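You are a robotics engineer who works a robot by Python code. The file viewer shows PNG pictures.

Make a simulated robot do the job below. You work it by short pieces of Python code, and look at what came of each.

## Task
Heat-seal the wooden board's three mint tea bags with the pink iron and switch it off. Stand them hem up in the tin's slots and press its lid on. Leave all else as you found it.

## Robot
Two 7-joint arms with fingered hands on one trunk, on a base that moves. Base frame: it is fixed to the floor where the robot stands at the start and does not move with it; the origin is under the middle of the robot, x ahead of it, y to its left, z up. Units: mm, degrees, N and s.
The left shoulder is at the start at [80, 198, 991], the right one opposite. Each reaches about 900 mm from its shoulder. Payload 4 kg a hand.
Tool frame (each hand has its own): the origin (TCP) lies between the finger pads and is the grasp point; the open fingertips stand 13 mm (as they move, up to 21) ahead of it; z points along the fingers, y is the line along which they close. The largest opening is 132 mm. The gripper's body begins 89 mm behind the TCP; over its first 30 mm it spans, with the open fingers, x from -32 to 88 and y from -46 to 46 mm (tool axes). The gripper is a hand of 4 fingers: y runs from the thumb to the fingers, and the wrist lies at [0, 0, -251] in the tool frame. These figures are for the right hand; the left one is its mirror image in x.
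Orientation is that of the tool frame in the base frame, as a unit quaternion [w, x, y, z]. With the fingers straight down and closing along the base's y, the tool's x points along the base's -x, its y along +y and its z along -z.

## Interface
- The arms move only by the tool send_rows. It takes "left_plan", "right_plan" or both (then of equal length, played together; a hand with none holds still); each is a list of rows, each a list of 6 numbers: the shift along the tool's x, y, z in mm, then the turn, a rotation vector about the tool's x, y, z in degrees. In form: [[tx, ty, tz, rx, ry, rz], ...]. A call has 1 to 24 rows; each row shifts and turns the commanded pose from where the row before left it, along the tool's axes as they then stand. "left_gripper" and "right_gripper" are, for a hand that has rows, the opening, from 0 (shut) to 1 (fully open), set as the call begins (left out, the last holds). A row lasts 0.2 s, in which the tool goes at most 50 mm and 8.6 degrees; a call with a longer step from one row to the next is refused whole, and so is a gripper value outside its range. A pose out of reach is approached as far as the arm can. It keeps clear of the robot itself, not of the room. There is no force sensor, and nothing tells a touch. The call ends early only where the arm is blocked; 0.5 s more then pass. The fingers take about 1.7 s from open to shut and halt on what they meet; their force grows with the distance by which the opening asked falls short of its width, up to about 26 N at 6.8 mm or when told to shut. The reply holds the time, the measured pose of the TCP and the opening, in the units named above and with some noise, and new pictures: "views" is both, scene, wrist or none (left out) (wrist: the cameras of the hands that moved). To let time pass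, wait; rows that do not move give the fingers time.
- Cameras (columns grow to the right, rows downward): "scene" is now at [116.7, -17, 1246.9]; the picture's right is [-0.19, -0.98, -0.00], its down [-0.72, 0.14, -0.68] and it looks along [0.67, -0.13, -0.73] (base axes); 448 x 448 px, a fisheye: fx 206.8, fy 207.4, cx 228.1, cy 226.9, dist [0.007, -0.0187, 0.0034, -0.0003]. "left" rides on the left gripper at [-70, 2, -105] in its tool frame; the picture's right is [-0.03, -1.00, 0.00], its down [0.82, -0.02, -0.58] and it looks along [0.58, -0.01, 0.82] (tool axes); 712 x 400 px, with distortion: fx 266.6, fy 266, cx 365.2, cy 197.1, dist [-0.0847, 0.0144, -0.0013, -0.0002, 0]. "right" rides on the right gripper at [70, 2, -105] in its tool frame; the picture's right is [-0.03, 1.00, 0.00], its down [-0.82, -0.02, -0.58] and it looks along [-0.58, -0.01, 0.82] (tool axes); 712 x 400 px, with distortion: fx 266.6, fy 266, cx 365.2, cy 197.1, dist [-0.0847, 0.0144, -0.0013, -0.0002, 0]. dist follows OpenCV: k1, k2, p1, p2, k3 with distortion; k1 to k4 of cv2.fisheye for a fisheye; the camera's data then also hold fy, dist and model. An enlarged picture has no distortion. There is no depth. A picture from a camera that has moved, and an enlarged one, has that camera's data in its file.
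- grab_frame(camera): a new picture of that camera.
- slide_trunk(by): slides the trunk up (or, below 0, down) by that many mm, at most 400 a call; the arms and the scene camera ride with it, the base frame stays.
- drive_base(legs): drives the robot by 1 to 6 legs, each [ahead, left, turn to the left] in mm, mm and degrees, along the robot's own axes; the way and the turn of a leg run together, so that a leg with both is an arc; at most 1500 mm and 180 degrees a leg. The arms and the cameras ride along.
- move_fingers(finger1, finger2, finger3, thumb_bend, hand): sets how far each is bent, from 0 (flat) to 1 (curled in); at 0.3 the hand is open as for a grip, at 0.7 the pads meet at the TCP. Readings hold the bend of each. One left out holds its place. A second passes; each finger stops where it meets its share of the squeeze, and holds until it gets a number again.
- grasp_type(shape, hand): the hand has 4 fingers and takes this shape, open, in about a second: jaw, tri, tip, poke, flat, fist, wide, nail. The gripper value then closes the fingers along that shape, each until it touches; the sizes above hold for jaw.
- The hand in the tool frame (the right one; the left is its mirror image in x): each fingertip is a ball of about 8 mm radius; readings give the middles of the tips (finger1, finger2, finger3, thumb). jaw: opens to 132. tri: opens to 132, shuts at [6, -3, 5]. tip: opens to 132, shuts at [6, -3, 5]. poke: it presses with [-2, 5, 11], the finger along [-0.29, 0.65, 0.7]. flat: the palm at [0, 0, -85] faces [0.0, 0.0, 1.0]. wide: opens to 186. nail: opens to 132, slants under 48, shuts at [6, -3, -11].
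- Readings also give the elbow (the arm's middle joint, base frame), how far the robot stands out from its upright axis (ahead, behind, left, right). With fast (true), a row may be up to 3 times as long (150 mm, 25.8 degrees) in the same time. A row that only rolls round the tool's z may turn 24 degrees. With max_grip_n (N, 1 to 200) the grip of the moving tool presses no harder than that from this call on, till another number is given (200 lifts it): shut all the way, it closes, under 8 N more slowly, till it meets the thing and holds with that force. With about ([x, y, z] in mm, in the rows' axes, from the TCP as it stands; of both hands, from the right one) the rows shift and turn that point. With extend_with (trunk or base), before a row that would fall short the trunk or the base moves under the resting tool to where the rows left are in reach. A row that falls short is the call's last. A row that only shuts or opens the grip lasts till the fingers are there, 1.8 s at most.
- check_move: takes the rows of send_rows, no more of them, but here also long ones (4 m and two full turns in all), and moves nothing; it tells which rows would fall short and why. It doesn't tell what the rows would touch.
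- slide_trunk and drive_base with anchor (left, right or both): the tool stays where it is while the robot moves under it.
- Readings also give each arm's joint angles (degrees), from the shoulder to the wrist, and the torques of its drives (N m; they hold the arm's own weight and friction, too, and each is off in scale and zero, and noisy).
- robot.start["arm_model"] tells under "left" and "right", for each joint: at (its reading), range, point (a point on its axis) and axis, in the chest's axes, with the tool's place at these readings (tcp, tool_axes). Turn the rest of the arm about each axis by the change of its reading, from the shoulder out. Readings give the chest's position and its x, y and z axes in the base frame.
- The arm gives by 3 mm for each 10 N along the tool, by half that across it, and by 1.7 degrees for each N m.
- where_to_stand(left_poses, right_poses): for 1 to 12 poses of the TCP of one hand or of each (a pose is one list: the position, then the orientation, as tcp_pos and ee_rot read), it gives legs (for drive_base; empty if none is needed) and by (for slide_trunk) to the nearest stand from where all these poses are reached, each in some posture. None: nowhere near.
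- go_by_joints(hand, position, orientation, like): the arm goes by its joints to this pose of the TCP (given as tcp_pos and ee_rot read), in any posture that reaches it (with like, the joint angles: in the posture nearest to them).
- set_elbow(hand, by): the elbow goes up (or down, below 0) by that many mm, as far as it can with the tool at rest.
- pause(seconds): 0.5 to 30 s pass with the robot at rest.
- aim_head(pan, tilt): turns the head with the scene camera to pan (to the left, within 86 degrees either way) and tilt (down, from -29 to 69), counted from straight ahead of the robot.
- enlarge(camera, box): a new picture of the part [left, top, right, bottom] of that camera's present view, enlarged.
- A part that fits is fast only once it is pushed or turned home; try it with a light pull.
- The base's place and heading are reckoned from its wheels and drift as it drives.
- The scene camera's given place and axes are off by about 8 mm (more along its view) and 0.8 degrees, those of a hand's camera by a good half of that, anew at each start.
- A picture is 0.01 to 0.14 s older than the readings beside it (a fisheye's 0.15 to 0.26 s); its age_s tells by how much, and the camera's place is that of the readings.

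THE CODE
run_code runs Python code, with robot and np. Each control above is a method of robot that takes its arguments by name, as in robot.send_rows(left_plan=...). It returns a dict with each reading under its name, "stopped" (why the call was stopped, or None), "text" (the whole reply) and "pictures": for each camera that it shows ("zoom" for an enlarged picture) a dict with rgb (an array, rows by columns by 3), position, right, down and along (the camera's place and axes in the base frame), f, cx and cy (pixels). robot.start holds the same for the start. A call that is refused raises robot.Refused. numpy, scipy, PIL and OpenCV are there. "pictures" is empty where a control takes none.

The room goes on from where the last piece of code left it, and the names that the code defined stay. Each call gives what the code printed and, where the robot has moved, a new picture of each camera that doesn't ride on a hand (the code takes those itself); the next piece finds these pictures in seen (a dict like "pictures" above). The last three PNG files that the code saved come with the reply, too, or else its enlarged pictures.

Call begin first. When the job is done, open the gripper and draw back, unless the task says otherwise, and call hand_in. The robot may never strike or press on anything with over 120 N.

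Request:
begin()

```text
The code runs in /workdir/runs/start0.
time: 0.0
left_tcp_pos: [387.2, 19.7, 521.1]
left_ee_rot: [-0.001, 0.0, 1.0, 0.0]
left_opening: 131.6
left_shape: jaw
left_bend: [0.3, 0.3, 0.3, 0.3]
left_fingertips: [[-17.8, 74.3, 4.6], [17.7, 74.2, 5.0], [18.2, -73.6, 4.9], [-17.7, -73.1, 5.7]]
left_joint angles: [-30.2, -13.6, 36.6, 89.4, 120.3, 147.4, -119.6]
left_joint torques: [0.58, 7.94, 9.2, 5.53, -0.07, 0.14, 0.09]
left_elbow: [131.9, 168.0, 688.1]
right_tcp_pos: [329.8, -316.0, 515.7]
right_ee_rot: [0.0, 0.0, 1.0, 0.0]
right_opening: 132.1
right_shape: jaw
right_bend: [0.3, 0.3, 0.3, 0.3]
right_fingertips: [[18.2, 74.1, 5.1], [-17.9, 74.2, 4.9], [-17.9, -73.5, 5.2], [18.1, -73.9, 4.5]]
right_joint angles: [25.5, -31.7, 42.9, 99.7, 123.2, 143.8, 7.7]
right_joint torques: [0.46, 4.08, 8.75, 6.04, -0.02, -0.03, -0.01]
right_elbow: [62.0, -190.2, 687.1]
trunk travel left (down, up): [-400.0, 440.0]
robot x, y, heading: [1.1, -0.0, -0.0]
stands out: [482.0, 275.0, 293.0, 400.0]
chest position: [0.5, -0.1, 994.0]
chest axes: [[1.0, 0.0, -0.0011], [0.0, 1.0, 0.0006], [0.0011, -0.0006, 1.0]]
head pan, tilt: [-10.9, 47.0]
at 0 s; pictures: scene
```

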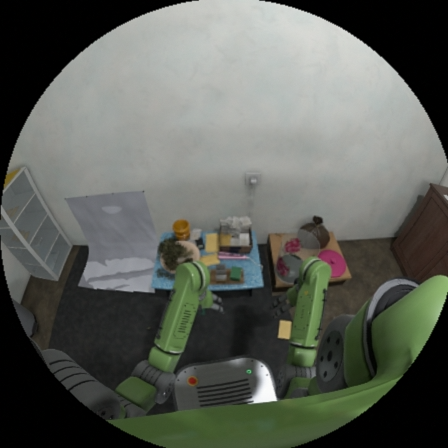

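```python
print(robot.start.keys())
print(robot.start["text"])
print(robot.start["arm_model"])
r=robot.enlarge(camera="scene",box=[150,195,270,315])
print(r['text'])
z=r['pictures']['zoom']
print({k:v for k,v in z.items() if k!='rgb'}, z['rgb'].shape)
r=robot.enlarge(camera="scene",box=[255,200,375,320])
r=robot.enlarge(camera="scene",box=[195,165,285,255])
```

```text
dict_keys(['stopped', 'text', 'time', 'left_tcp_pos', 'left_ee_rot', 'left_opening', 'left_shape', 'left_bend', 'left_fingertips', 'left_joint angles', 'left_joint torques', 'left_elbow', 'right_tcp_pos', 'right_ee_rot', 'right_opening', 'right_shape', 'right_bend', 'right_fingertips', 'right_joint angles', 'right_joint torques', 'right_elbow', 'trunk travel left (down, up)', 'robot x, y, heading', 'stands out', 'chest position', 'chest axes', 'head pan, tilt', 'pictures', 'arm_model'])
time: 0.0
left_tcp_pos: [387.2, 19.7, 521.1]
left_ee_rot: [-0.001, 0.0, 1.0, 0.0]
left_opening: 131.6
left_shape: jaw
left_bend: [0.3, 0.3, 0.3, 0.3]
left_fingertips: [[-17.8, 74.3, 4.6], [17.7, 74.2, 5.0], [18.2, -73.6, 4.9], [-17.7, -73.1, 5.7]]
left_joint angles: [-30.2, -13.6, 36.6, 89.4, 120.3, 147.4, -119.6]
left_joint torques: [0.58, 7.94, 9.2, 5.53, -0.07, 0.14, 0.09]
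left_elbow: [131.9, 168.0, 688.1]
right_tcp_pos: [329.8, -316.0, 515.7]
right_ee_rot: [0.0, 0.0, 1.0, 0.0]
right_opening: 132.1
right_shape: jaw
right_bend: [0.3, 0.3, 0.3, 0.3]
right_fingertips: [[18.2, 74.1, 5.1], [-17.9, 74.2, 4.9], [-17.9, -73.5, 5.2], [18.1, -73.9, 4.5]]
right_joint angles: [25.5, -31.7, 42.9, 99.7, 123.2, 143.8, 7.7]
right_joint torques: [0.46, 4.08, 8.75, 6.04, -0.02, -0.03, -0.01]
right_elbow: [62.0, -190.2, 687.1]
trunk travel left (down, up): [-400.0, 440.0]
robot x, y, heading: [1.1, -0.0, -0.0]
stands out: [482.0, 275.0, 293.0, 400.0]
chest position: [0.5, -0.1, 994.0]
chest axes: [[1.0, 0.0, -0.0011], [0.0, 1.0, 0.0006], [0.0011, -0.0006, 1.0]]
head pan, tilt: [-10.9, 47.0]
{'left': {'at': [-30.16, -13.6, 36.61, 89.43, 120.29, 147.45, -119.56], 'range': [[-107.0, 107.0], [-66.0, 124.0], [-26.0, 95.0], [2.0, 147.0], [-164.0, 164.0], [-164.0, 164.0], [-172.0, 172.0]], 'point': [[78.8, 198.1, 97.2], [78.9, 198.1, -2.9], [44.9, 217.8, -166.2], [130.5, 168.1, -306.5], [220.5, 115.8, -302.4], [386.2, 19.5, -223.0], [386.2, 19.5, -293.0]], 'axis': [[-0.0011, 0.0006, 1.0], [-0.5024, -0.8646, -0.0001], [-0.5024, -0.8646, -0.0001], [-0.5024, -0.8646, -0.0001], [-0.7987, 0.4641, -0.3829], [-0.4276, 0.7536, 0.4992], [-0.0009, 0.0008, 1.0]], 'slides': [False, False, False, False, False, False, False], 'tcp': [386.4, 19.4, -474.3], 'tool_axes': [[-1.0, 0.0001, -0.0009], [0.0001, 1.0, -0.0007], [0.0009, -0.0008, -1.0]]}, 'right': {'at': [25.49, -31.71, 42.85, 99.69, 123.18, 143.82, 7.69], 'range': [[-107.0, 107.0], [-66.0, 124.0], [-26.0, 95.0], [2.0, 147.0], [-164.0, 164.0], [-164.0, 164.0], [-172.0, 172.0]], 'point': [[78.8, -196.9, 97.4], [78.9, -197.0, -2.7], [-0.6, -159.1, -145.6], [60.7, -188.3, -303.4], [154.7, -233.1, -302.2], [329.6, -316.5, -228.2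], [329.7, -316.6, -298.2]], 'axis': [[0.0011, -0.0006, -1.0], [-0.4304, -0.9027, 0.0], [-0.4304, -0.9027, 0.0], [-0.4304, -0.9027, 0.0], [0.8433, -0.4021, 0.3567], [0.8591, 0.1154, -0.4987], [0.0018, -0.0003, -1.0]], 'slides': [False, False, False, False, False, False, False], 'tcp': [330.1, -316.6, -479.5], 'tool_axes': [[-1.0, 0.0005, -0.0018], [0.0005, 1.0, -0.0003], [0.0018, -0.0003, -1.0]]}}
3.37 times; it has an f, cx and cy of its own
{'position': array([ 116.7,  -17. , 1246.9]), 'right': array([-1.887e-01, -9.820e-01, -3.000e-04]), 'down': array([-0.7188,  0.1384, -0.6814]), 'along': array([ 0.6692, -0.1284, -0.7319]), 'f': 696.3, 'cx': 295.4, 'cy': 114.3, 'age_s': 0.235} (448, 448, 3)
at 0 s; pictures: 002_zoom.png, 003_zoom.png, 004_zoom.png
```

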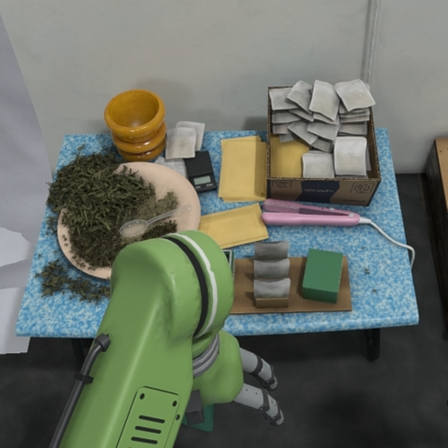

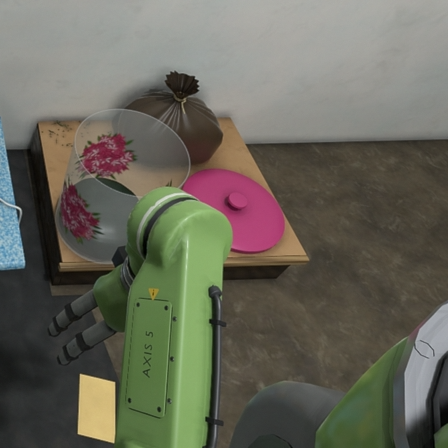

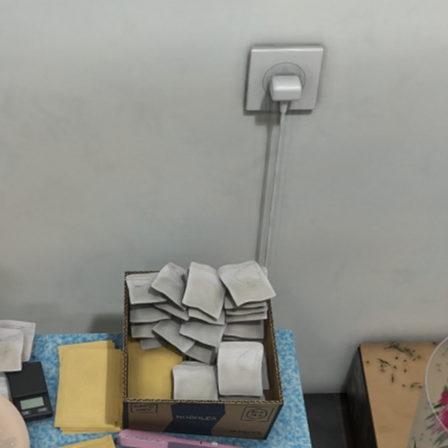

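```python
from PIL import Image
import cv2
def save(p,name,scale=1):
    im=Image.fromarray(p['rgb'] if isinstance(p,dict) else p)
    if scale!=1: im=im.resize((int(im.width*scale),int(im.height*scale)),Image.LANCZOS)
    im.save(name)
r=robot.enlarge(camera="scene",box=[200,240,267,300])
print(r['text'])
z1=r['pictures']['zoom']; save(z1,'a.png',2)
l=robot.grab_frame(camera="left")['pictures']['left']
print({k:v for k,v in l.items() if k!='rgb'})
save(l,'b.png',1.5)
rr=robot.grab_frame(camera="right")['pictures']['right']
save(rr,'c.png',1.5)
print({k:v for k,v in z1.items() if k!='rgb'})
```

```text
6.34 times; it has an f, cx and cy of its own
{'position': array([457.3,  20.3, 625.6]), 'right': array([ 2.640e-02, -9.997e-01, -9.000e-04]), 'down': array([-0.8149, -0.0221,  0.5792]), 'along': array([-0.579 , -0.0146, -0.8152]), 'f': 266.6, 'cx': 365.2, 'cy': 197.1, 'fy': 266.0, 'dist': array([-0.0847,  0.0144, -0.0013, -0.0002,  0.    ]), 'model': 'radial', 'age_s': 0.028}
{'position': array([ 116.7,  -17. , 1246.9]), 'right': array([-1.887e-01, -9.820e-01, -3.000e-04]), 'down': array([-0.7188,  0.1384, -0.6814]), 'along': array([ 0.6692, -0.1284, -0.7319]), 'f': 1312.0, 'cx': 187.4, 'cy': -61.7, 'age_s': 0.235}
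at 0 s; pictures: a.png, b.png, c.png
```

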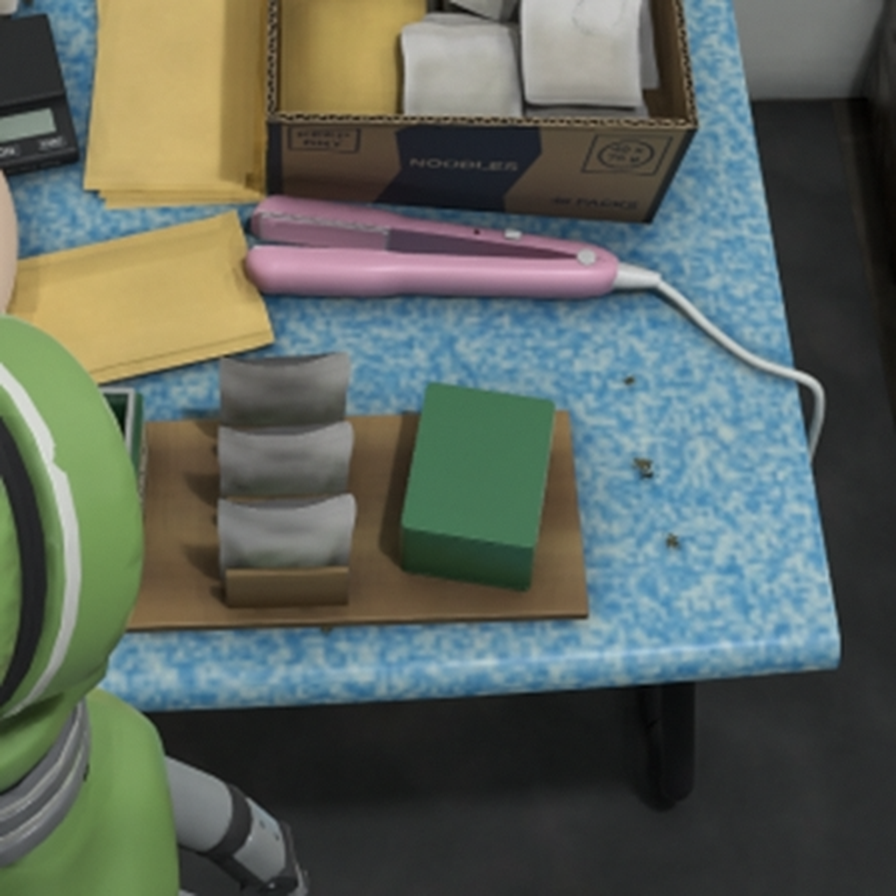

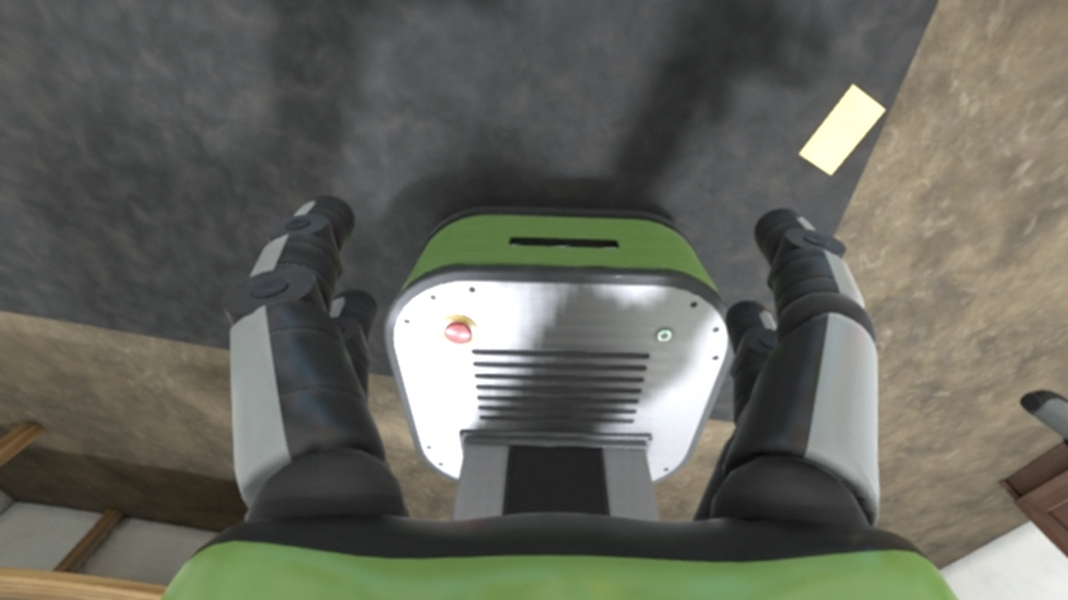

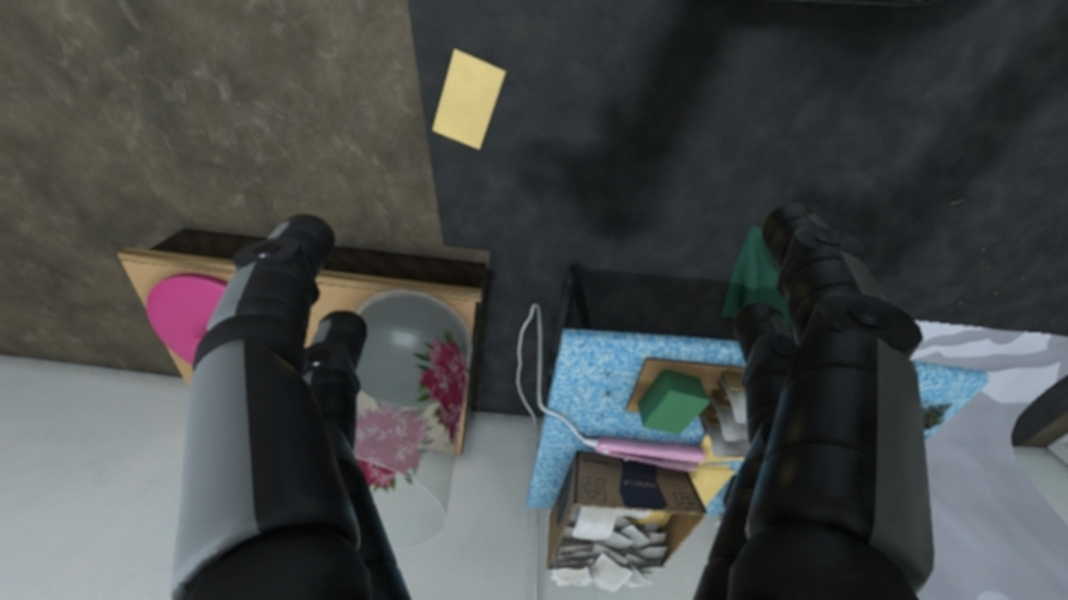

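```python
from scipy.spatial.transform import Rotation as Rot
np.set_printoptions(precision=1,suppress=True,linewidth=160)
def camR(p): 
    M=np.array([p['right'],p['down'],p['along']],float)
    u,s,vt=np.linalg.svd(M); return u@vt
def Kof(p): return np.array([[p['f'],0,p['cx']],[0,p.get('fy',p['f']),p['cy']],[0,0,1]],float)
def ray(p,uv):
    uv=np.array(uv,float).reshape(1,1,2); K=Kof(p)
    m=p.get('model')
    if m=='fisheye': n=cv2.fisheye.undistortPoints(uv,K,np.array(p['dist'],float)).ravel()
    elif m=='radial': n=cv2.undistortPointsIter(uv,K,np.array(p['dist'],float),None,None,(3,100,1e-9)).ravel()
    else: n=np.array([(uv[0,0,0]-p['cx'])/p['f'],(uv[0,0,1]-p['cy'])/p['f']])
    d=camR(p).T@np.array([n[0],n[1],1]); return np.array(p['position'],float),d/np.linalg.norm(d)
def proj(p,P):
    P=np.array(P,float).reshape(-1,3); c=(P-p['position'])@camR(p).T; K=Kof(p); m=p.get('model')
    if m=='fisheye': o=cv2.fisheye.projectPoints(c.reshape(-1,1,3),np.zeros(3),np.zeros(3),K,np.array(p['dist'],float))[0]
    elif m=='radial': o=cv2.projectPoints(c,np.zeros(3),np.zeros(3),K,np.array(p['dist'],float))[0]
    else: o=c[:,:2]/c[:,2:]*p['f']+[p['cx'],p['cy']]
    return o.reshape(-1,2).squeeze()
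def onz(p,uv,z):
    o,d=ray(p,uv); return o+d*(z-o[2])/d[2]
def tri(*obs):
    A=np.zeros((3,3));b=np.zeros(3);rs=[ray(p,uv) for p,uv in obs]
    for o,d in rs:
        M=np.eye(3)-np.outer(d,d);A+=M;b+=M@o
    P=np.linalg.solve(A,b)
    return P,np.array([np.linalg.norm(np.cross(P-o,d)) for o,d in rs])
print(tri((z1,(838/2,660/2)),(rr,(563/1.5,329/1.5))))
print(tri((z1,(588/2,614/2)),(rr,(645/1.5,359/1.5))))
print(tri((z1,(618/2,272/2)),(rr,(598/1.5,445/1.5))))
print(seen.keys() if 'seen' in globals() else None)
print({k:v for k,v in robot.start['pictures']['scene'].items() if k!='rgb'})
```

```text
(array([ 572.3, -300.7,  244.8]), array([5.6, 5.6]))
(array([ 601.5, -201.4,  268.2]), array([6.9, 6.9]))
(array([ 744.8, -251.7,  290.5]), array([7.9, 7.9]))
dict_keys(['scene'])
{'position': array([ 116.7,  -17. , 1246.9]), 'right': array([-0.2, -1. , -0. ]), 'down': array([-0.7,  0.1, -0.7]), 'along': array([ 0.7, -0.1, -0.7]), 'f': 206.8, 'cx': 228.1, 'cy': 226.9, 'fy': 207.4, 'dist': array([ 0., -0.,  0., -0.]), 'model': 'fisheye', 'age_s': 0.235}
at 0 s; pictures: none, as the robot has not moved
```

```python
S={'r':robot.start}
def upd(r):
    if 'left_tcp_pos' in r: S['r']=r
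    if r.get('stopped'): print('STOPPED:',r['stopped'])
    return r
def q2R(q): return Rot.from_quat([q[1],q[2],q[3],q[0]])
def R2q(R):
    q=R.as_quat(); return [float(q[3]),float(q[0]),float(q[1]),float(q[2])]
def pose(h):
    r=S['r']; return np.array(r[h+'_tcp_pos'],float), q2R(r[h+'_ee_rot'])
CMD={h:pose(h) for h in ('left','right')}
def sync(h): CMD[h]=pose(h)
def plan(p0,R0,p1,R1,step=40,ang=7,nmin=1):
    p1=np.array(p1,float); dR=(R0.inv()*R1).as_rotvec()
    n=int(max(nmin,np.ceil(np.linalg.norm(p1-p0)/step),np.ceil(np.degrees(np.linalg.norm(dR))/ang)))
    rows=[];R=R0
    for i in range(n):
        rows.append([float(v) for v in list(R.inv().apply((p1-p0)/n))+list(np.degrees(dR/n))])
        R=R*Rot.from_rotvec(dR/n)
    return rows
def show(h):
    r=S['r'];p,R=pose(h);pc,Rc=CMD[h]
    print(h,'t',r['time'],'pos',p,'err',p-pc,'rot err',np.degrees((R*Rc.inv()).as_rotvec()),'open',r[h+'_opening'])
def move(h,p=None,R=None,d=None,step=40,ang=7,grip=None,nmin=1,quiet=False,**kw):
    p0,R0=CMD[h]
    p1=np.array(p,float) if p is not None else p0.copy()
    if d is not None: p1=p1+np.array(d,float)
    R1=R if R is not None else R0
    rows=plan(p0,R0,p1,R1,step,ang,nmin)
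    for i in range(0,len(rows),24):
        a={h+'_plan':rows[i:i+24]}
        if grip is not None and i==0: a[h+'_gripper']=float(grip)
        r=upd(robot.send_rows(**a,**kw))
        if r['stopped']:
            print(r['text']); sync(h); return r
    CMD[h]=(p1,R1)
    if not quiet: show(h)
    return r
def Rdown(yaw=0): return Rot.from_euler('z',yaw,degrees=True)*q2R([0,0,1,0])
s0=robot.start['pictures']['scene']
print('envelope',[onz(s0,uv,0) for uv in [(279,321),(291,322),(290,339),(278,337)]])
print('green',onz(rr,(755/1.5,228/1.5),0),onz(rr,(722/1.5,315/1.5),0))
r=move('left',[380,280,700],Rdown(0))
print(r['text'])
r=move('right',[330,-400,700],Rdown(0))
```

```text
envelope [array([ 419.1, -395.1,    0. ]), array([ 391.5, -467.8,   -0. ]), array([ 286.6, -427.5,    0. ]), array([ 320.2, -359.3,    0. ])]
green [565.5  37.4   0. ] [756.7  21.6   0. ]
left t 2.4 pos [382.  206.1 649.4] err [  2.  -73.9 -50.6] rot err [0.1 0.2 0. ] open 131.6
time: 2.4
left_tcp_pos: [382.0, 206.1, 649.4]
left_ee_rot: [-0.002, 0.0, 1.0, 0.001]
left_opening: 131.6
left_shape: jaw
left_bend: [0.3, 0.3, 0.3, 0.3]
left_fingertips: [[-17.8, 74.3, 4.6], [17.7, 74.2, 5.0], [18.2, -73.6, 4.9], [-17.7, -73.1, 5.7]]
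left_joint angles: [1.6, -45.7, 85.7, 77.8, 106.0, 163.6, -165.5]
left_joint torques: [0.36, 4.53, 10.17, 5.77, 0.1, 0.09, 0.16]
left_elbow: [95.5, 198.0, 786.1]
left hand out of reach, approached as far as the arm can: row 6 (row 6: the arm would meet the robot's body; short by 7.0 mm and 0.0 degrees)
right_tcp_pos: [330.9, -318.5, 517.2]
right_ee_rot: [-0.001, 0.0, 1.0, 0.001]
right_opening: 132.1
right_shape: jaw
right_bend: [0.3, 0.3, 0.3, 0.3]
right_fingertips: [[18.2, 74.1, 5.1], [-17.9, 74.2, 4.9], [-17.9, -73.5, 5.2], [18.1, -73.9, 4.5]]
right_joint angles: [25.5, -21.8, 24.3, 109.0, 121.9, 145.5, 6.3]
right_joint torques: [0.36, 4.47, 8.11, 5.88, 0.02, -0.01, 0.0]
right_elbow: [61.0, -189.9, 686.3]
left joints allow a turn about the tool's z of: [10.0, -330.0]
trunk travel left (down, up): [-400.0, 440.0]
robot x, y, heading: [1.1, -0.0, -0.0]
stands out: [477.0, 275.0, 289.0, 400.0]
chest position: [1.1, -0.6, 1013.7]
chest axes: [[1.0, 0.0, -0.001], [0.0, 1.0, 0.0002], [0.001, -0.0002, 1.0]]
head pan, tilt: [-10.9, 47.0]
right t 3.6 pos [ 331.8 -359.   609. ] err [  1.8  41.  -91. ] rot err [0.1 0.1 0. ] open 132.1
at 4 s; pictures: scene
```

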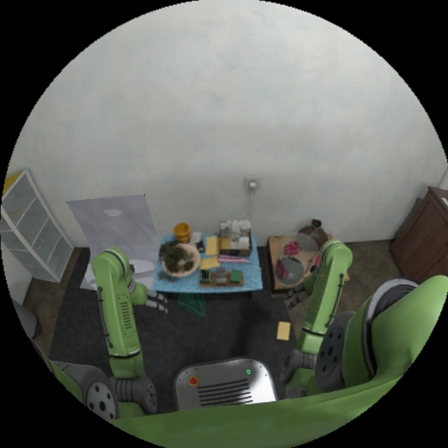

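```python
print(S['r']['text'])
sync('left');sync('right')
def extra(r):
    keys=('time:','left_','right_','trunk travel','robot x','stands out','chest','head pan')
    return [l for l in r['text'].split('\n') if not l.startswith(keys)]
def move(h,p=None,R=None,d=None,step=40,ang=7,grip=None,nmin=1,quiet=False,**kw):
    p0,R0=CMD[h]
    p1=np.array(p,float) if p is not None else p0.copy()
    if d is not None: p1=p1+np.array(d,float)
    R1=R if R is not None else R0
    rows=plan(p0,R0,p1,R1,step,ang,nmin)
    for i in range(0,len(rows),24):
        a={h+'_plan':rows[i:i+24]}
        if grip is not None and i==0: a[h+'_gripper']=float(grip)
        r=upd(robot.send_rows(**a,**kw))
        ex=extra(r)
        if ex and not quiet: print(ex)
        if r['stopped'] or any('out of reach' in e or 'short by' in e for e in ex):
            print(ex); sync(h); show(h); raise RuntimeError('move fell short')
    CMD[h]=(p1,R1)
    if not quiet: show(h)
    return r
def zoom(cam,box,name=None,scale=2):
    p=robot.enlarge(camera=cam,box=[int(b) for b in box])['pictures']['zoom']
    if name: save(p,name,scale)
    return p
z2=zoom('scene',[190,235,264,300],'a.png')
z3=zoom('scene',[145,210,275,325],'b.png')
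```

```text
time: 3.6
left_tcp_pos: [381.7, 206.0, 649.9]
left_ee_rot: [-0.001, 0.0, 1.0, 0.0]
left_opening: 131.6
left_shape: jaw
left_bend: [0.3, 0.3, 0.3, 0.3]
left_fingertips: [[-17.8, 74.3, 4.6], [17.7, 74.2, 5.0], [18.2, -73.6, 4.9], [-17.7, -73.1, 5.7]]
left_joint angles: [1.6, -44.2, 82.0, 79.8, 107.2, 162.4, -164.4]
left_joint torques: [0.49, 4.6, 10.18, 5.94, 0.01, 0.17, 0.11]
left_elbow: [98.8, 197.7, 786.9]
right_tcp_pos: [331.8, -359.0, 609.0]
right_ee_rot: [-0.001, 0.0, 1.0, 0.001]
right_opening: 132.1
right_shape: jaw
right_bend: [0.3, 0.3, 0.3, 0.3]
right_fingertips: [[18.2, 74.1, 5.1], [-17.9, 74.2, 4.9], [-17.9, -73.5, 5.2], [18.1, -73.9, 4.5]]
right_joint angles: [32.8, -33.5, 59.7, 92.1, 104.7, 165.1, -18.0]
right_joint torques: [-0.04, 5.38, 10.85, 5.67, 0.0, -0.07, 0.07]
right_elbow: [91.8, -204.3, 742.8]
right hand out of reach, approached as far as the arm can: row 4 (row 4: the arm would meet the robot's body; short by 34.0 mm and 0.0 degrees)
right joints allow a turn about the tool's z of: [180.0, 0.0]
trunk travel left (down, up): [-420.0, 420.0]
robot x, y, heading: [1.1, -0.0, -0.0]
stands out: [477.0, 275.0, 289.0, 442.0]
chest position: [1.2, 0.1, 1022.6]
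chest axes: [[1.0, 0.0, -0.001], [0.0, 1.0, 0.0003], [0.001, -0.0003, 1.0]]
head pan, tilt: [-10.9, 47.0]
at 4 s; pictures: a.png, b.png
```

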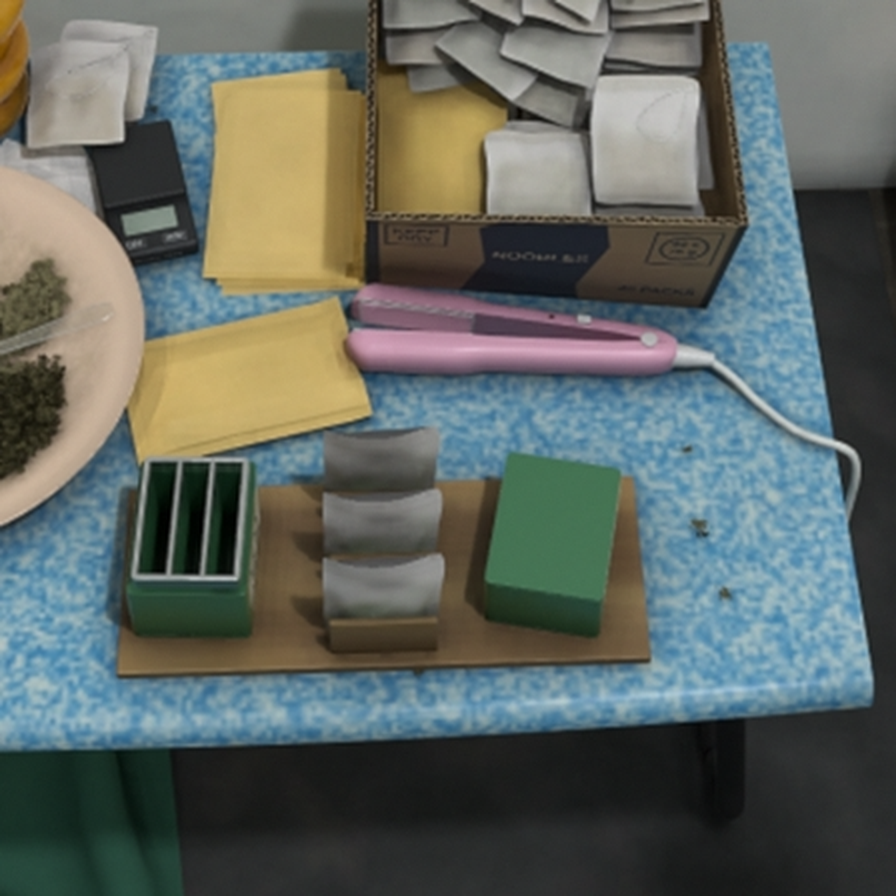

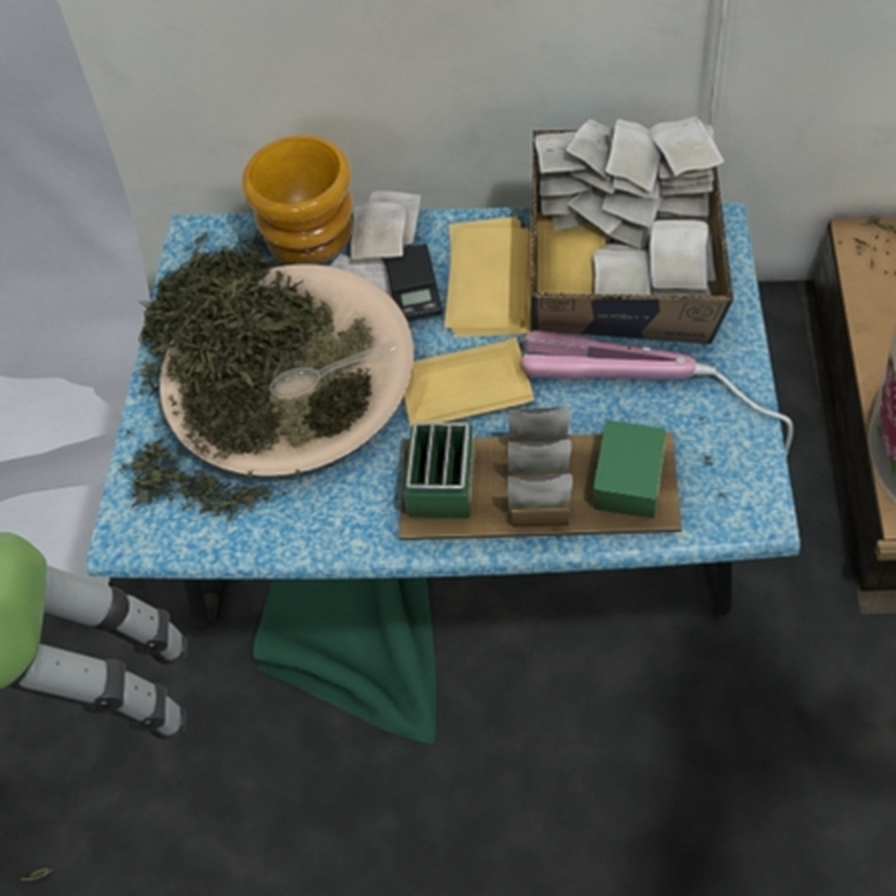

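```python
print('cloth',[onz(z3,np.array(uv)/2,5) for uv in [(433,742),(255,660)]])
print('table',[onz(z3,np.array(uv)/2,260) for uv in [(90,570),(800,550),(745,203),(173,215)]])
print('board',[onz(z2,np.array(uv)/2,266) for uv in [(119,672),(650,658),(635,478)]])
print('iron',[onz(z2,np.array(uv)/2,285) for uv in [(350,340),(355,300),(650,340),(585,319)]])
print('bags',[onz(z2,np.array(uv)/2,330) for uv in [(325,432),(438,428),(323,493),(441,490),(323,560),(443,555)]])
print('tin',[onz(z2,np.array(uv)/2,320) for uv in [(133,579),(238,579),(249,459),(146,459)]])
q=R2q(Rdown(-8))
for pts in ([[745,-170,275],[620,-170,330],[745,-170,450],[640,0,450],[640,0,320]],):
    print(robot.where_to_stand(right_poses=[p+q for p in pts]))
```

```text
cloth [array([551.2,  45.5,   5. ]), array([663.8, 213.1,   5. ])]
table [array([657.6, 303.1, 260. ]), array([ 561.3, -293. ,  260. ]), array([ 950. , -355.3,  260. ]), array([1048.3,  245.4,  260. ])]
board [array([635.4,  42.2, 266. ]), array([ 596.4, -196.7,  266. ]), array([ 688.6, -212.2,  266. ])]
iron [array([780.4, -87.9, 285. ]), array([803.6, -94.2, 285. ]), array([ 752.2, -234.4,  285. ]), array([ 770.5, -205.5,  285. ])]
bags [array([702.7, -65.5, 330. ]), array([ 694.9, -116.9,  330. ]), array([671.5, -59.8, 330. ]), array([ 662.9, -112.4,  330. ]), array([638.4, -54.8, 330. ]), array([ 630.8, -107.3,  330. ])]
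tin [array([650.6,  28.9, 320. ]), array([641.8, -16.8, 320. ]), array([701.3, -29.5, 320. ]), array([710.2,  17.2, 320. ])]
{'stopped': None, 'text': 'legs: [[225.0, 0.0, 0.0]]\nby: -200.0', 'legs': [[225.0, 0.0, 0.0]], 'by': -200.0, 'pictures': {}}
at 4 s; pictures: scene
```

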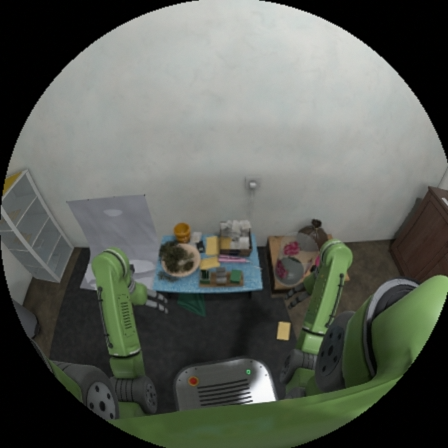

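```python
P,e=tri((s0,(193,381)),(l,(459/1.5,331/1.5)));print(P,e)
print(onz(s0,(226,359),P[2]-10), onz(l,(565/1.5,208/1.5),30),onz(s0,(175,385),P[2]-10),onz(s0,(277,385),P[2]-10))
```

```text
[143.7 126.6 261.6] [7.7 7.7]
[229.2 -28.6 251.6] [205.7 -13.1  30. ] [132.1 220.5 251.6] [  49.1 -224.2  251.6]
at 4 s; pictures: none, as the robot has not moved
```

```python
r=upd(robot.drive_base(legs=[[220,0,0]]));print(r['text'])
sync('left');sync('right')
r=upd(robot.slide_trunk(by=-100));
sync('left');sync('right')
r=upd(robot.aim_head(pan=-12,tilt=62));print(r['text'])
```

```text
time: 5.9
left_tcp_pos: [595.4, 206.7, 647.6]
left_ee_rot: [-0.001, 0.0, 1.0, 0.0]
left_opening: 131.6
left_shape: jaw
left_bend: [0.3, 0.3, 0.3, 0.3]
left_fingertips: [[-17.8, 74.3, 4.6], [17.7, 74.2, 5.0], [18.2, -73.6, 4.9], [-17.7, -73.1, 5.7]]
left_joint angles: [1.6, -43.9, 81.4, 80.0, 107.4, 162.1, -164.2]
left_joint torques: [0.38, 4.28, 10.41, 5.4, 0.01, 0.18, 0.06]
left_elbow: [307.5, 198.5, 789.5]
right_tcp_pos: [545.8, -357.9, 607.7]
right_ee_rot: [-0.001, 0.0, 1.0, 0.001]
right_opening: 132.1
right_shape: jaw
right_bend: [0.3, 0.3, 0.3, 0.3]
right_fingertips: [[18.2, 74.1, 5.1], [-17.9, 74.2, 4.9], [-17.9, -73.5, 5.2], [18.1, -73.9, 4.5]]
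right_joint angles: [32.8, -33.3, 59.2, 92.3, 105.0, 164.8, -17.8]
right_joint torques: [0.48, 5.15, 10.33, 5.98, -0.05, 0.08, -0.05]
right_elbow: [307.0, -203.9, 746.4]
trunk travel left (down, up): [-429.0, 411.0]
robot x, y, heading: [214.7, 1.6, -0.1]
stands out: [476.0, 275.0, 289.0, 443.0]
chest position: [213.8, -0.3, 1023.4]
chest axes: [[1.0, -0.0001, -0.0008], [0.0001, 1.0, 0.0003], [0.0008, -0.0003, 1.0]]
head pan, tilt: [-10.9, 47.0]
time: 8.7
left_tcp_pos: [595.4, 206.7, 549.4]
left_ee_rot: [-0.001, 0.0, 1.0, 0.0]
left_opening: 131.6
left_shape: jaw
left_bend: [0.3, 0.3, 0.3, 0.3]
left_fingertips: [[-17.8, 74.3, 4.6], [17.7, 74.2, 5.0], [18.2, -73.6, 4.9], [-17.7, -73.1, 5.7]]
left_joint angles: [1.6, -43.1, 79.9, 80.8, 107.2, 162.4, -164.5]
left_joint torques: [0.28, 5.07, 10.17, 5.41, -0.02, 0.15, 0.06]
left_elbow: [309.4, 196.3, 689.2]
right_tcp_pos: [545.8, -360.0, 508.4]
right_ee_rot: [-0.001, 0.0, 1.0, 0.001]
right_opening: 132.1
right_shape: jaw
right_bend: [0.3, 0.3, 0.3, 0.3]
right_fingertips: [[18.2, 74.1, 5.1], [-17.9, 74.2, 4.9], [-17.9, -73.5, 5.2], [18.1, -73.9, 4.5]]
right_joint angles: [32.8, -32.5, 57.4, 93.3, 104.7, 165.0, -18.1]
right_joint torques: [0.09, 5.36, 10.28, 5.9, 0.03, -0.02, 0.01]
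right_elbow: [307.9, -203.2, 644.0]
trunk travel left (down, up): [-334.0, 506.0]
robot x, y, heading: [214.7, 1.6, -0.1]
stands out: [477.0, 275.0, 289.0, 443.0]
chest position: [214.1, -0.1, 927.4]
chest axes: [[1.0, -0.0001, -0.001], [0.0001, 1.0, 0.0003], [0.001, -0.0003, 1.0]]
head pan, tilt: [-11.9, 62.0]
at 9 s; pictures: scene
```

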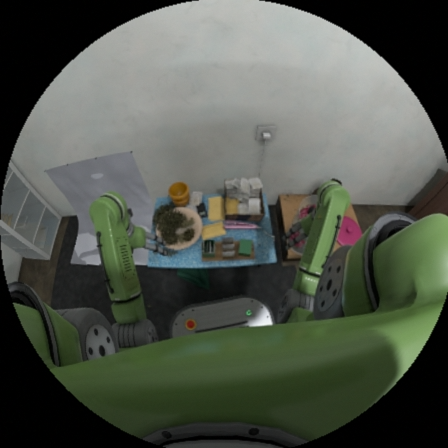

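```python
sync('left');sync('right')
ref_all=zoom('scene',[140,160,290,290],'ref_all.png')
ref_b=zoom('scene',[196,205,270,270],'a.png')
ref_i=zoom('scene',[215,205,280,245],'b.png')
r=move('right',[640,-170,490],Rdown(-9))
```

```text
["right joints allow a turn about the tool's z of: [140.0, -230.0]"]
right t 10.4 pos [ 640.1 -167.8  488.9] err [ 0.1  2.2 -1.1] rot err [-0.1  0.  -0.3] open 132.1
at 10 s; pictures: scene, ref_all.png, a.png, b.png
```

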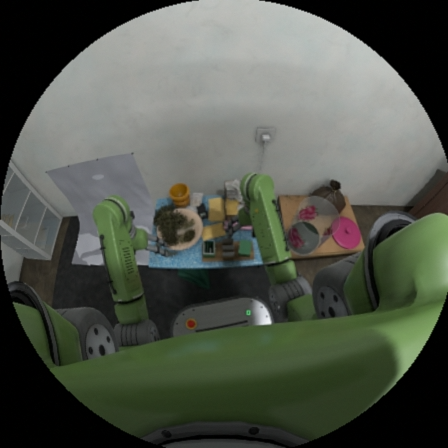

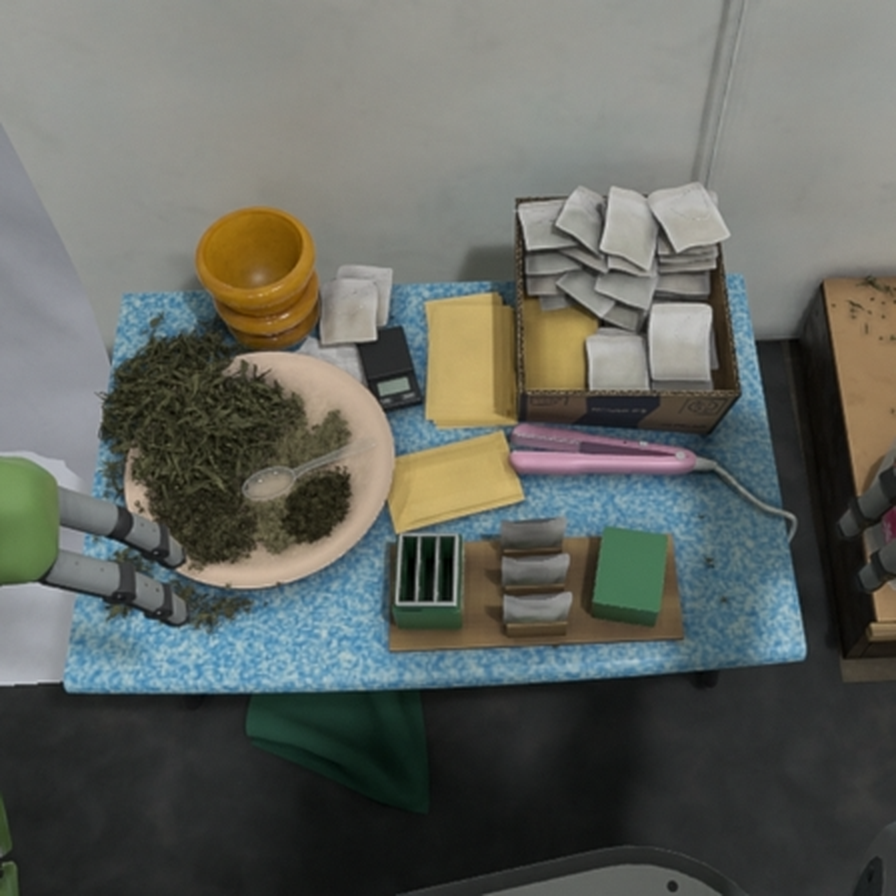

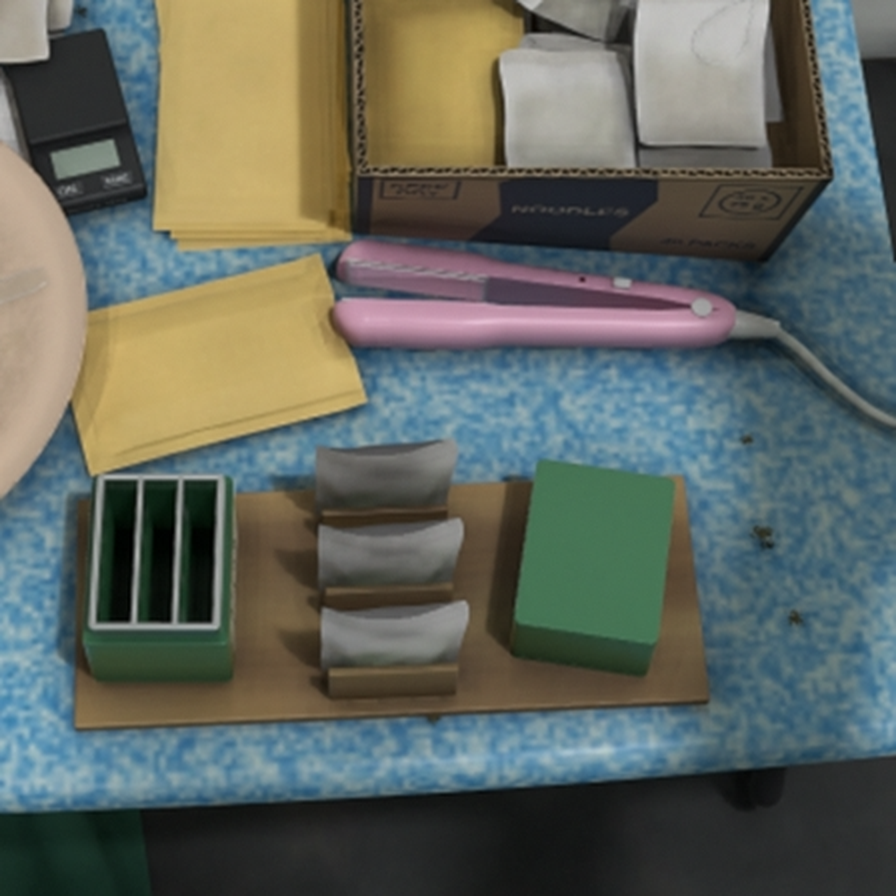

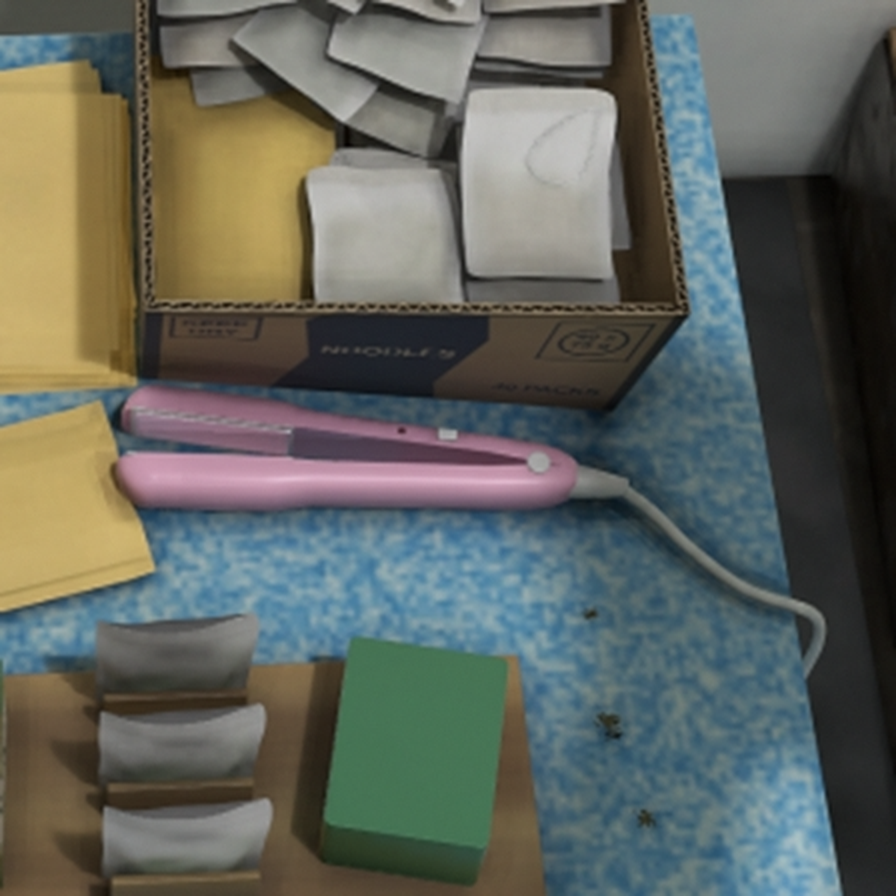

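```python
def flip(p):
    q=dict(p);H,W=p['rgb'].shape[:2]
    q['rgb']=np.ascontiguousarray(p['rgb'][::-1,::-1]);q['right']=-np.array(p['right']);q['down']=-np.array(p['down']);q['cx']=W-1-p['cx'];q['cy']=H-1-p['cy']
    if p.get('model')=='radial':
        d=np.array(p['dist'],float).copy();d[2]*=-1;d[3]*=-1;q['dist']=d
    return q
def scaled(p,s):
    q=dict(p);H,W=p['rgb'].shape[:2]
    q['rgb']=np.array(Image.fromarray(p['rgb']).resize((int(round(W*s)),int(round(H*s))),Image.LANCZOS))
    q['f']=p['f']*s;q['fy']=p.get('fy',p['f'])*s if 'fy' in p else q['f'];q['cx']=(p['cx']+.5)*s-.5;q['cy']=(p['cy']+.5)*s-.5
    return q
PICS={}
def tag(p):
    p['tcp']={h:pose(h) for h in ('left','right')}; p['cmd']=dict(CMD); return p
def look(cam,name=None,s=1.5,fl=None):
    p=robot.grab_frame(camera=cam)['pictures'][cam]
    if fl is None: fl=p['down'][2]>0 and cam!='scene'
    if fl: p=flip(p)
    p=tag(scaled(p,s))
    if name: save(p,name+'.png');PICS[name]=p
    return p
def lookat(cam,P,half,name=None,s=2,fl=None,asp=None):
    """enlarge around base point P, half = half width in mm"""
    p=robot.grab_frame(camera=cam)['pictures'][cam];H,W=p['rgb'].shape[:2]
    uv=proj(p,P);dist=np.linalg.norm(np.array(P)-p['position'])
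    hw=half/dist*p['f'];hh=hw*(H/W if asp is None else asp)
    hw=min(hw,W/2);hh=min(hh,H/2)
    u=np.clip(uv[0],hw,W-hw);v=np.clip(uv[1],hh,H-hh)
    z=robot.enlarge(camera=cam,box=[int(round(u-hw)),int(round(v-hh)),int(round(u+hw)),int(round(v+hh))])['pictures']['zoom']
    if fl is None: fl=p['down'][2]>0 and cam!='scene'
    if fl: z=flip(z)
    z=tag(scaled(z,s))
    if name: save(z,name+'.png');PICS[name]=z
    return z
w1=look('right','w1')
w1a=lookat('right',[770,-160,280],130,'w1a')
w1b=lookat('right',[660,-85,300],150,'w1b')
print(w1a['rgb'].shape)
```

```text
(796, 1424, 3)
at 10 s; pictures: w1.png, w1a.png, w1b.png
```

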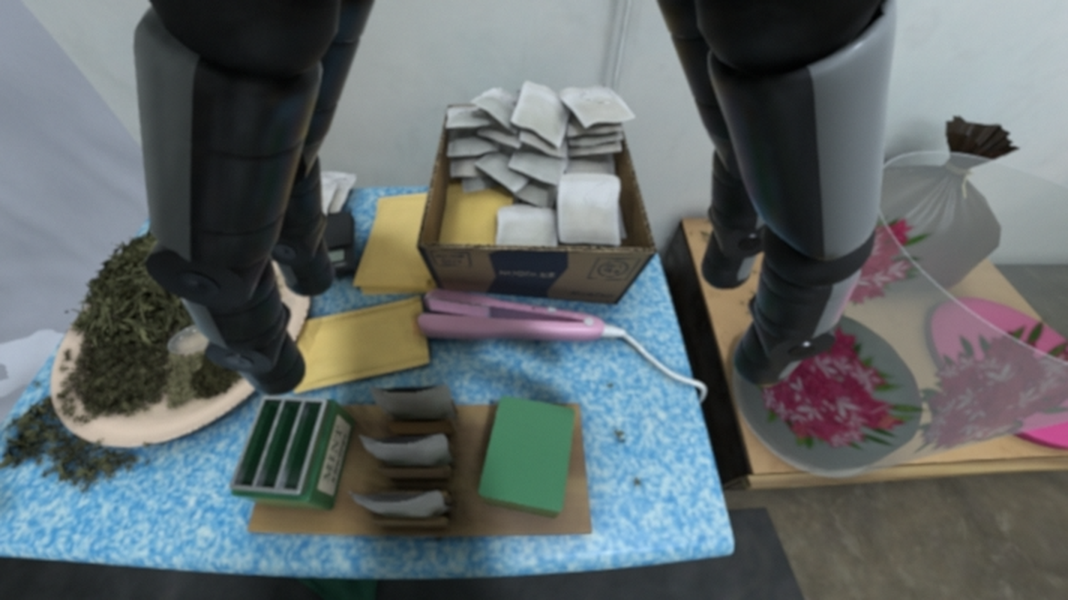

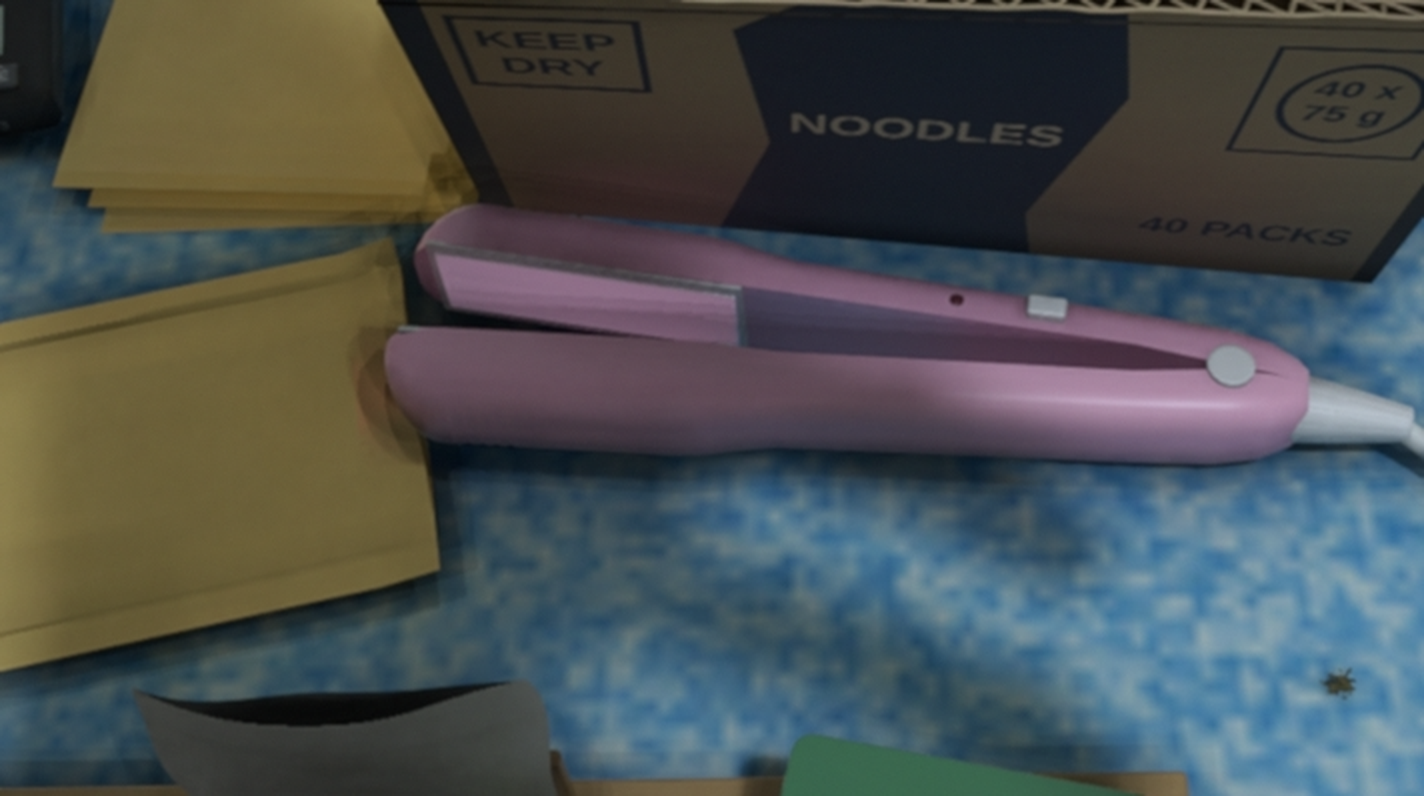

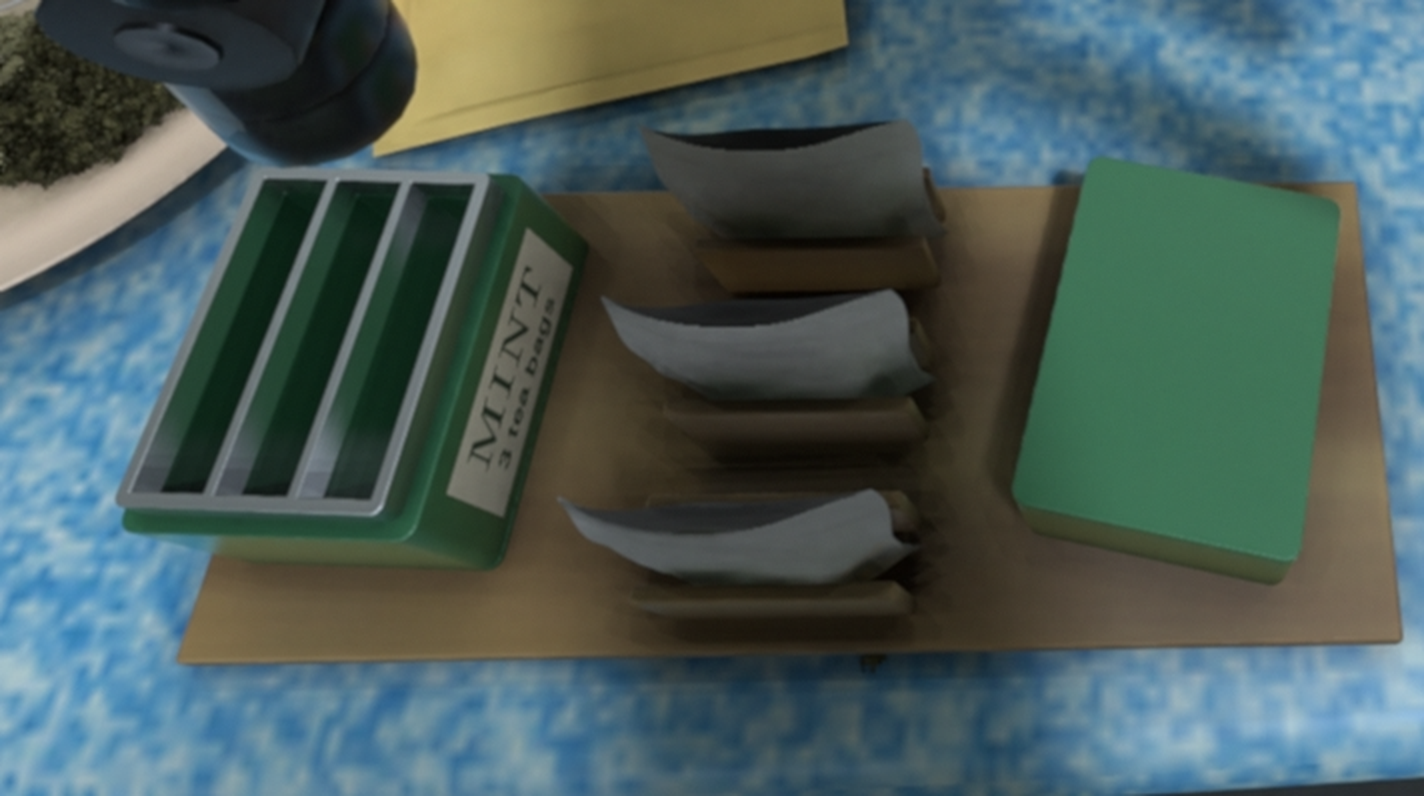

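```python
CAL=[w1a,w1b]
def tilt(R,deg):  # turn about tool y
    return R*Rot.from_euler('y',deg,degrees=True)
r=move('right',[680,-60,470],tilt(Rdown(-9),20)); 
print(camR(look('right'))[2])
w2a=lookat('right',[770,-160,280],130,'w2a');w2b=lookat('right',[660,-85,300],150,'w2b');CAL+=[w2a,w2b]
r=move('right',[700,-230,470],Rdown(76)); 
w3=look('right','w3')
```

```text
["right joints allow a turn about the tool's z of: [130.0, -240.0]"]
right t 11.6 pos [680.8 -58.3 469.5] err [ 0.8  1.7 -0.5] rot err [-0.1 -0.2  0.2] open 132.1
[ 0.3 -0.1 -1. ]
["right joints allow a turn about the tool's z of: [220.0, -140.0]"]
right t 15.5 pos [ 697.9 -230.1  468.9] err [-2.1 -0.1 -1.1] rot err [-0.  -0.2 -0.2] open 132.1
at 16 s; pictures: scene, w2a.png, w2b.png, w3.png
```

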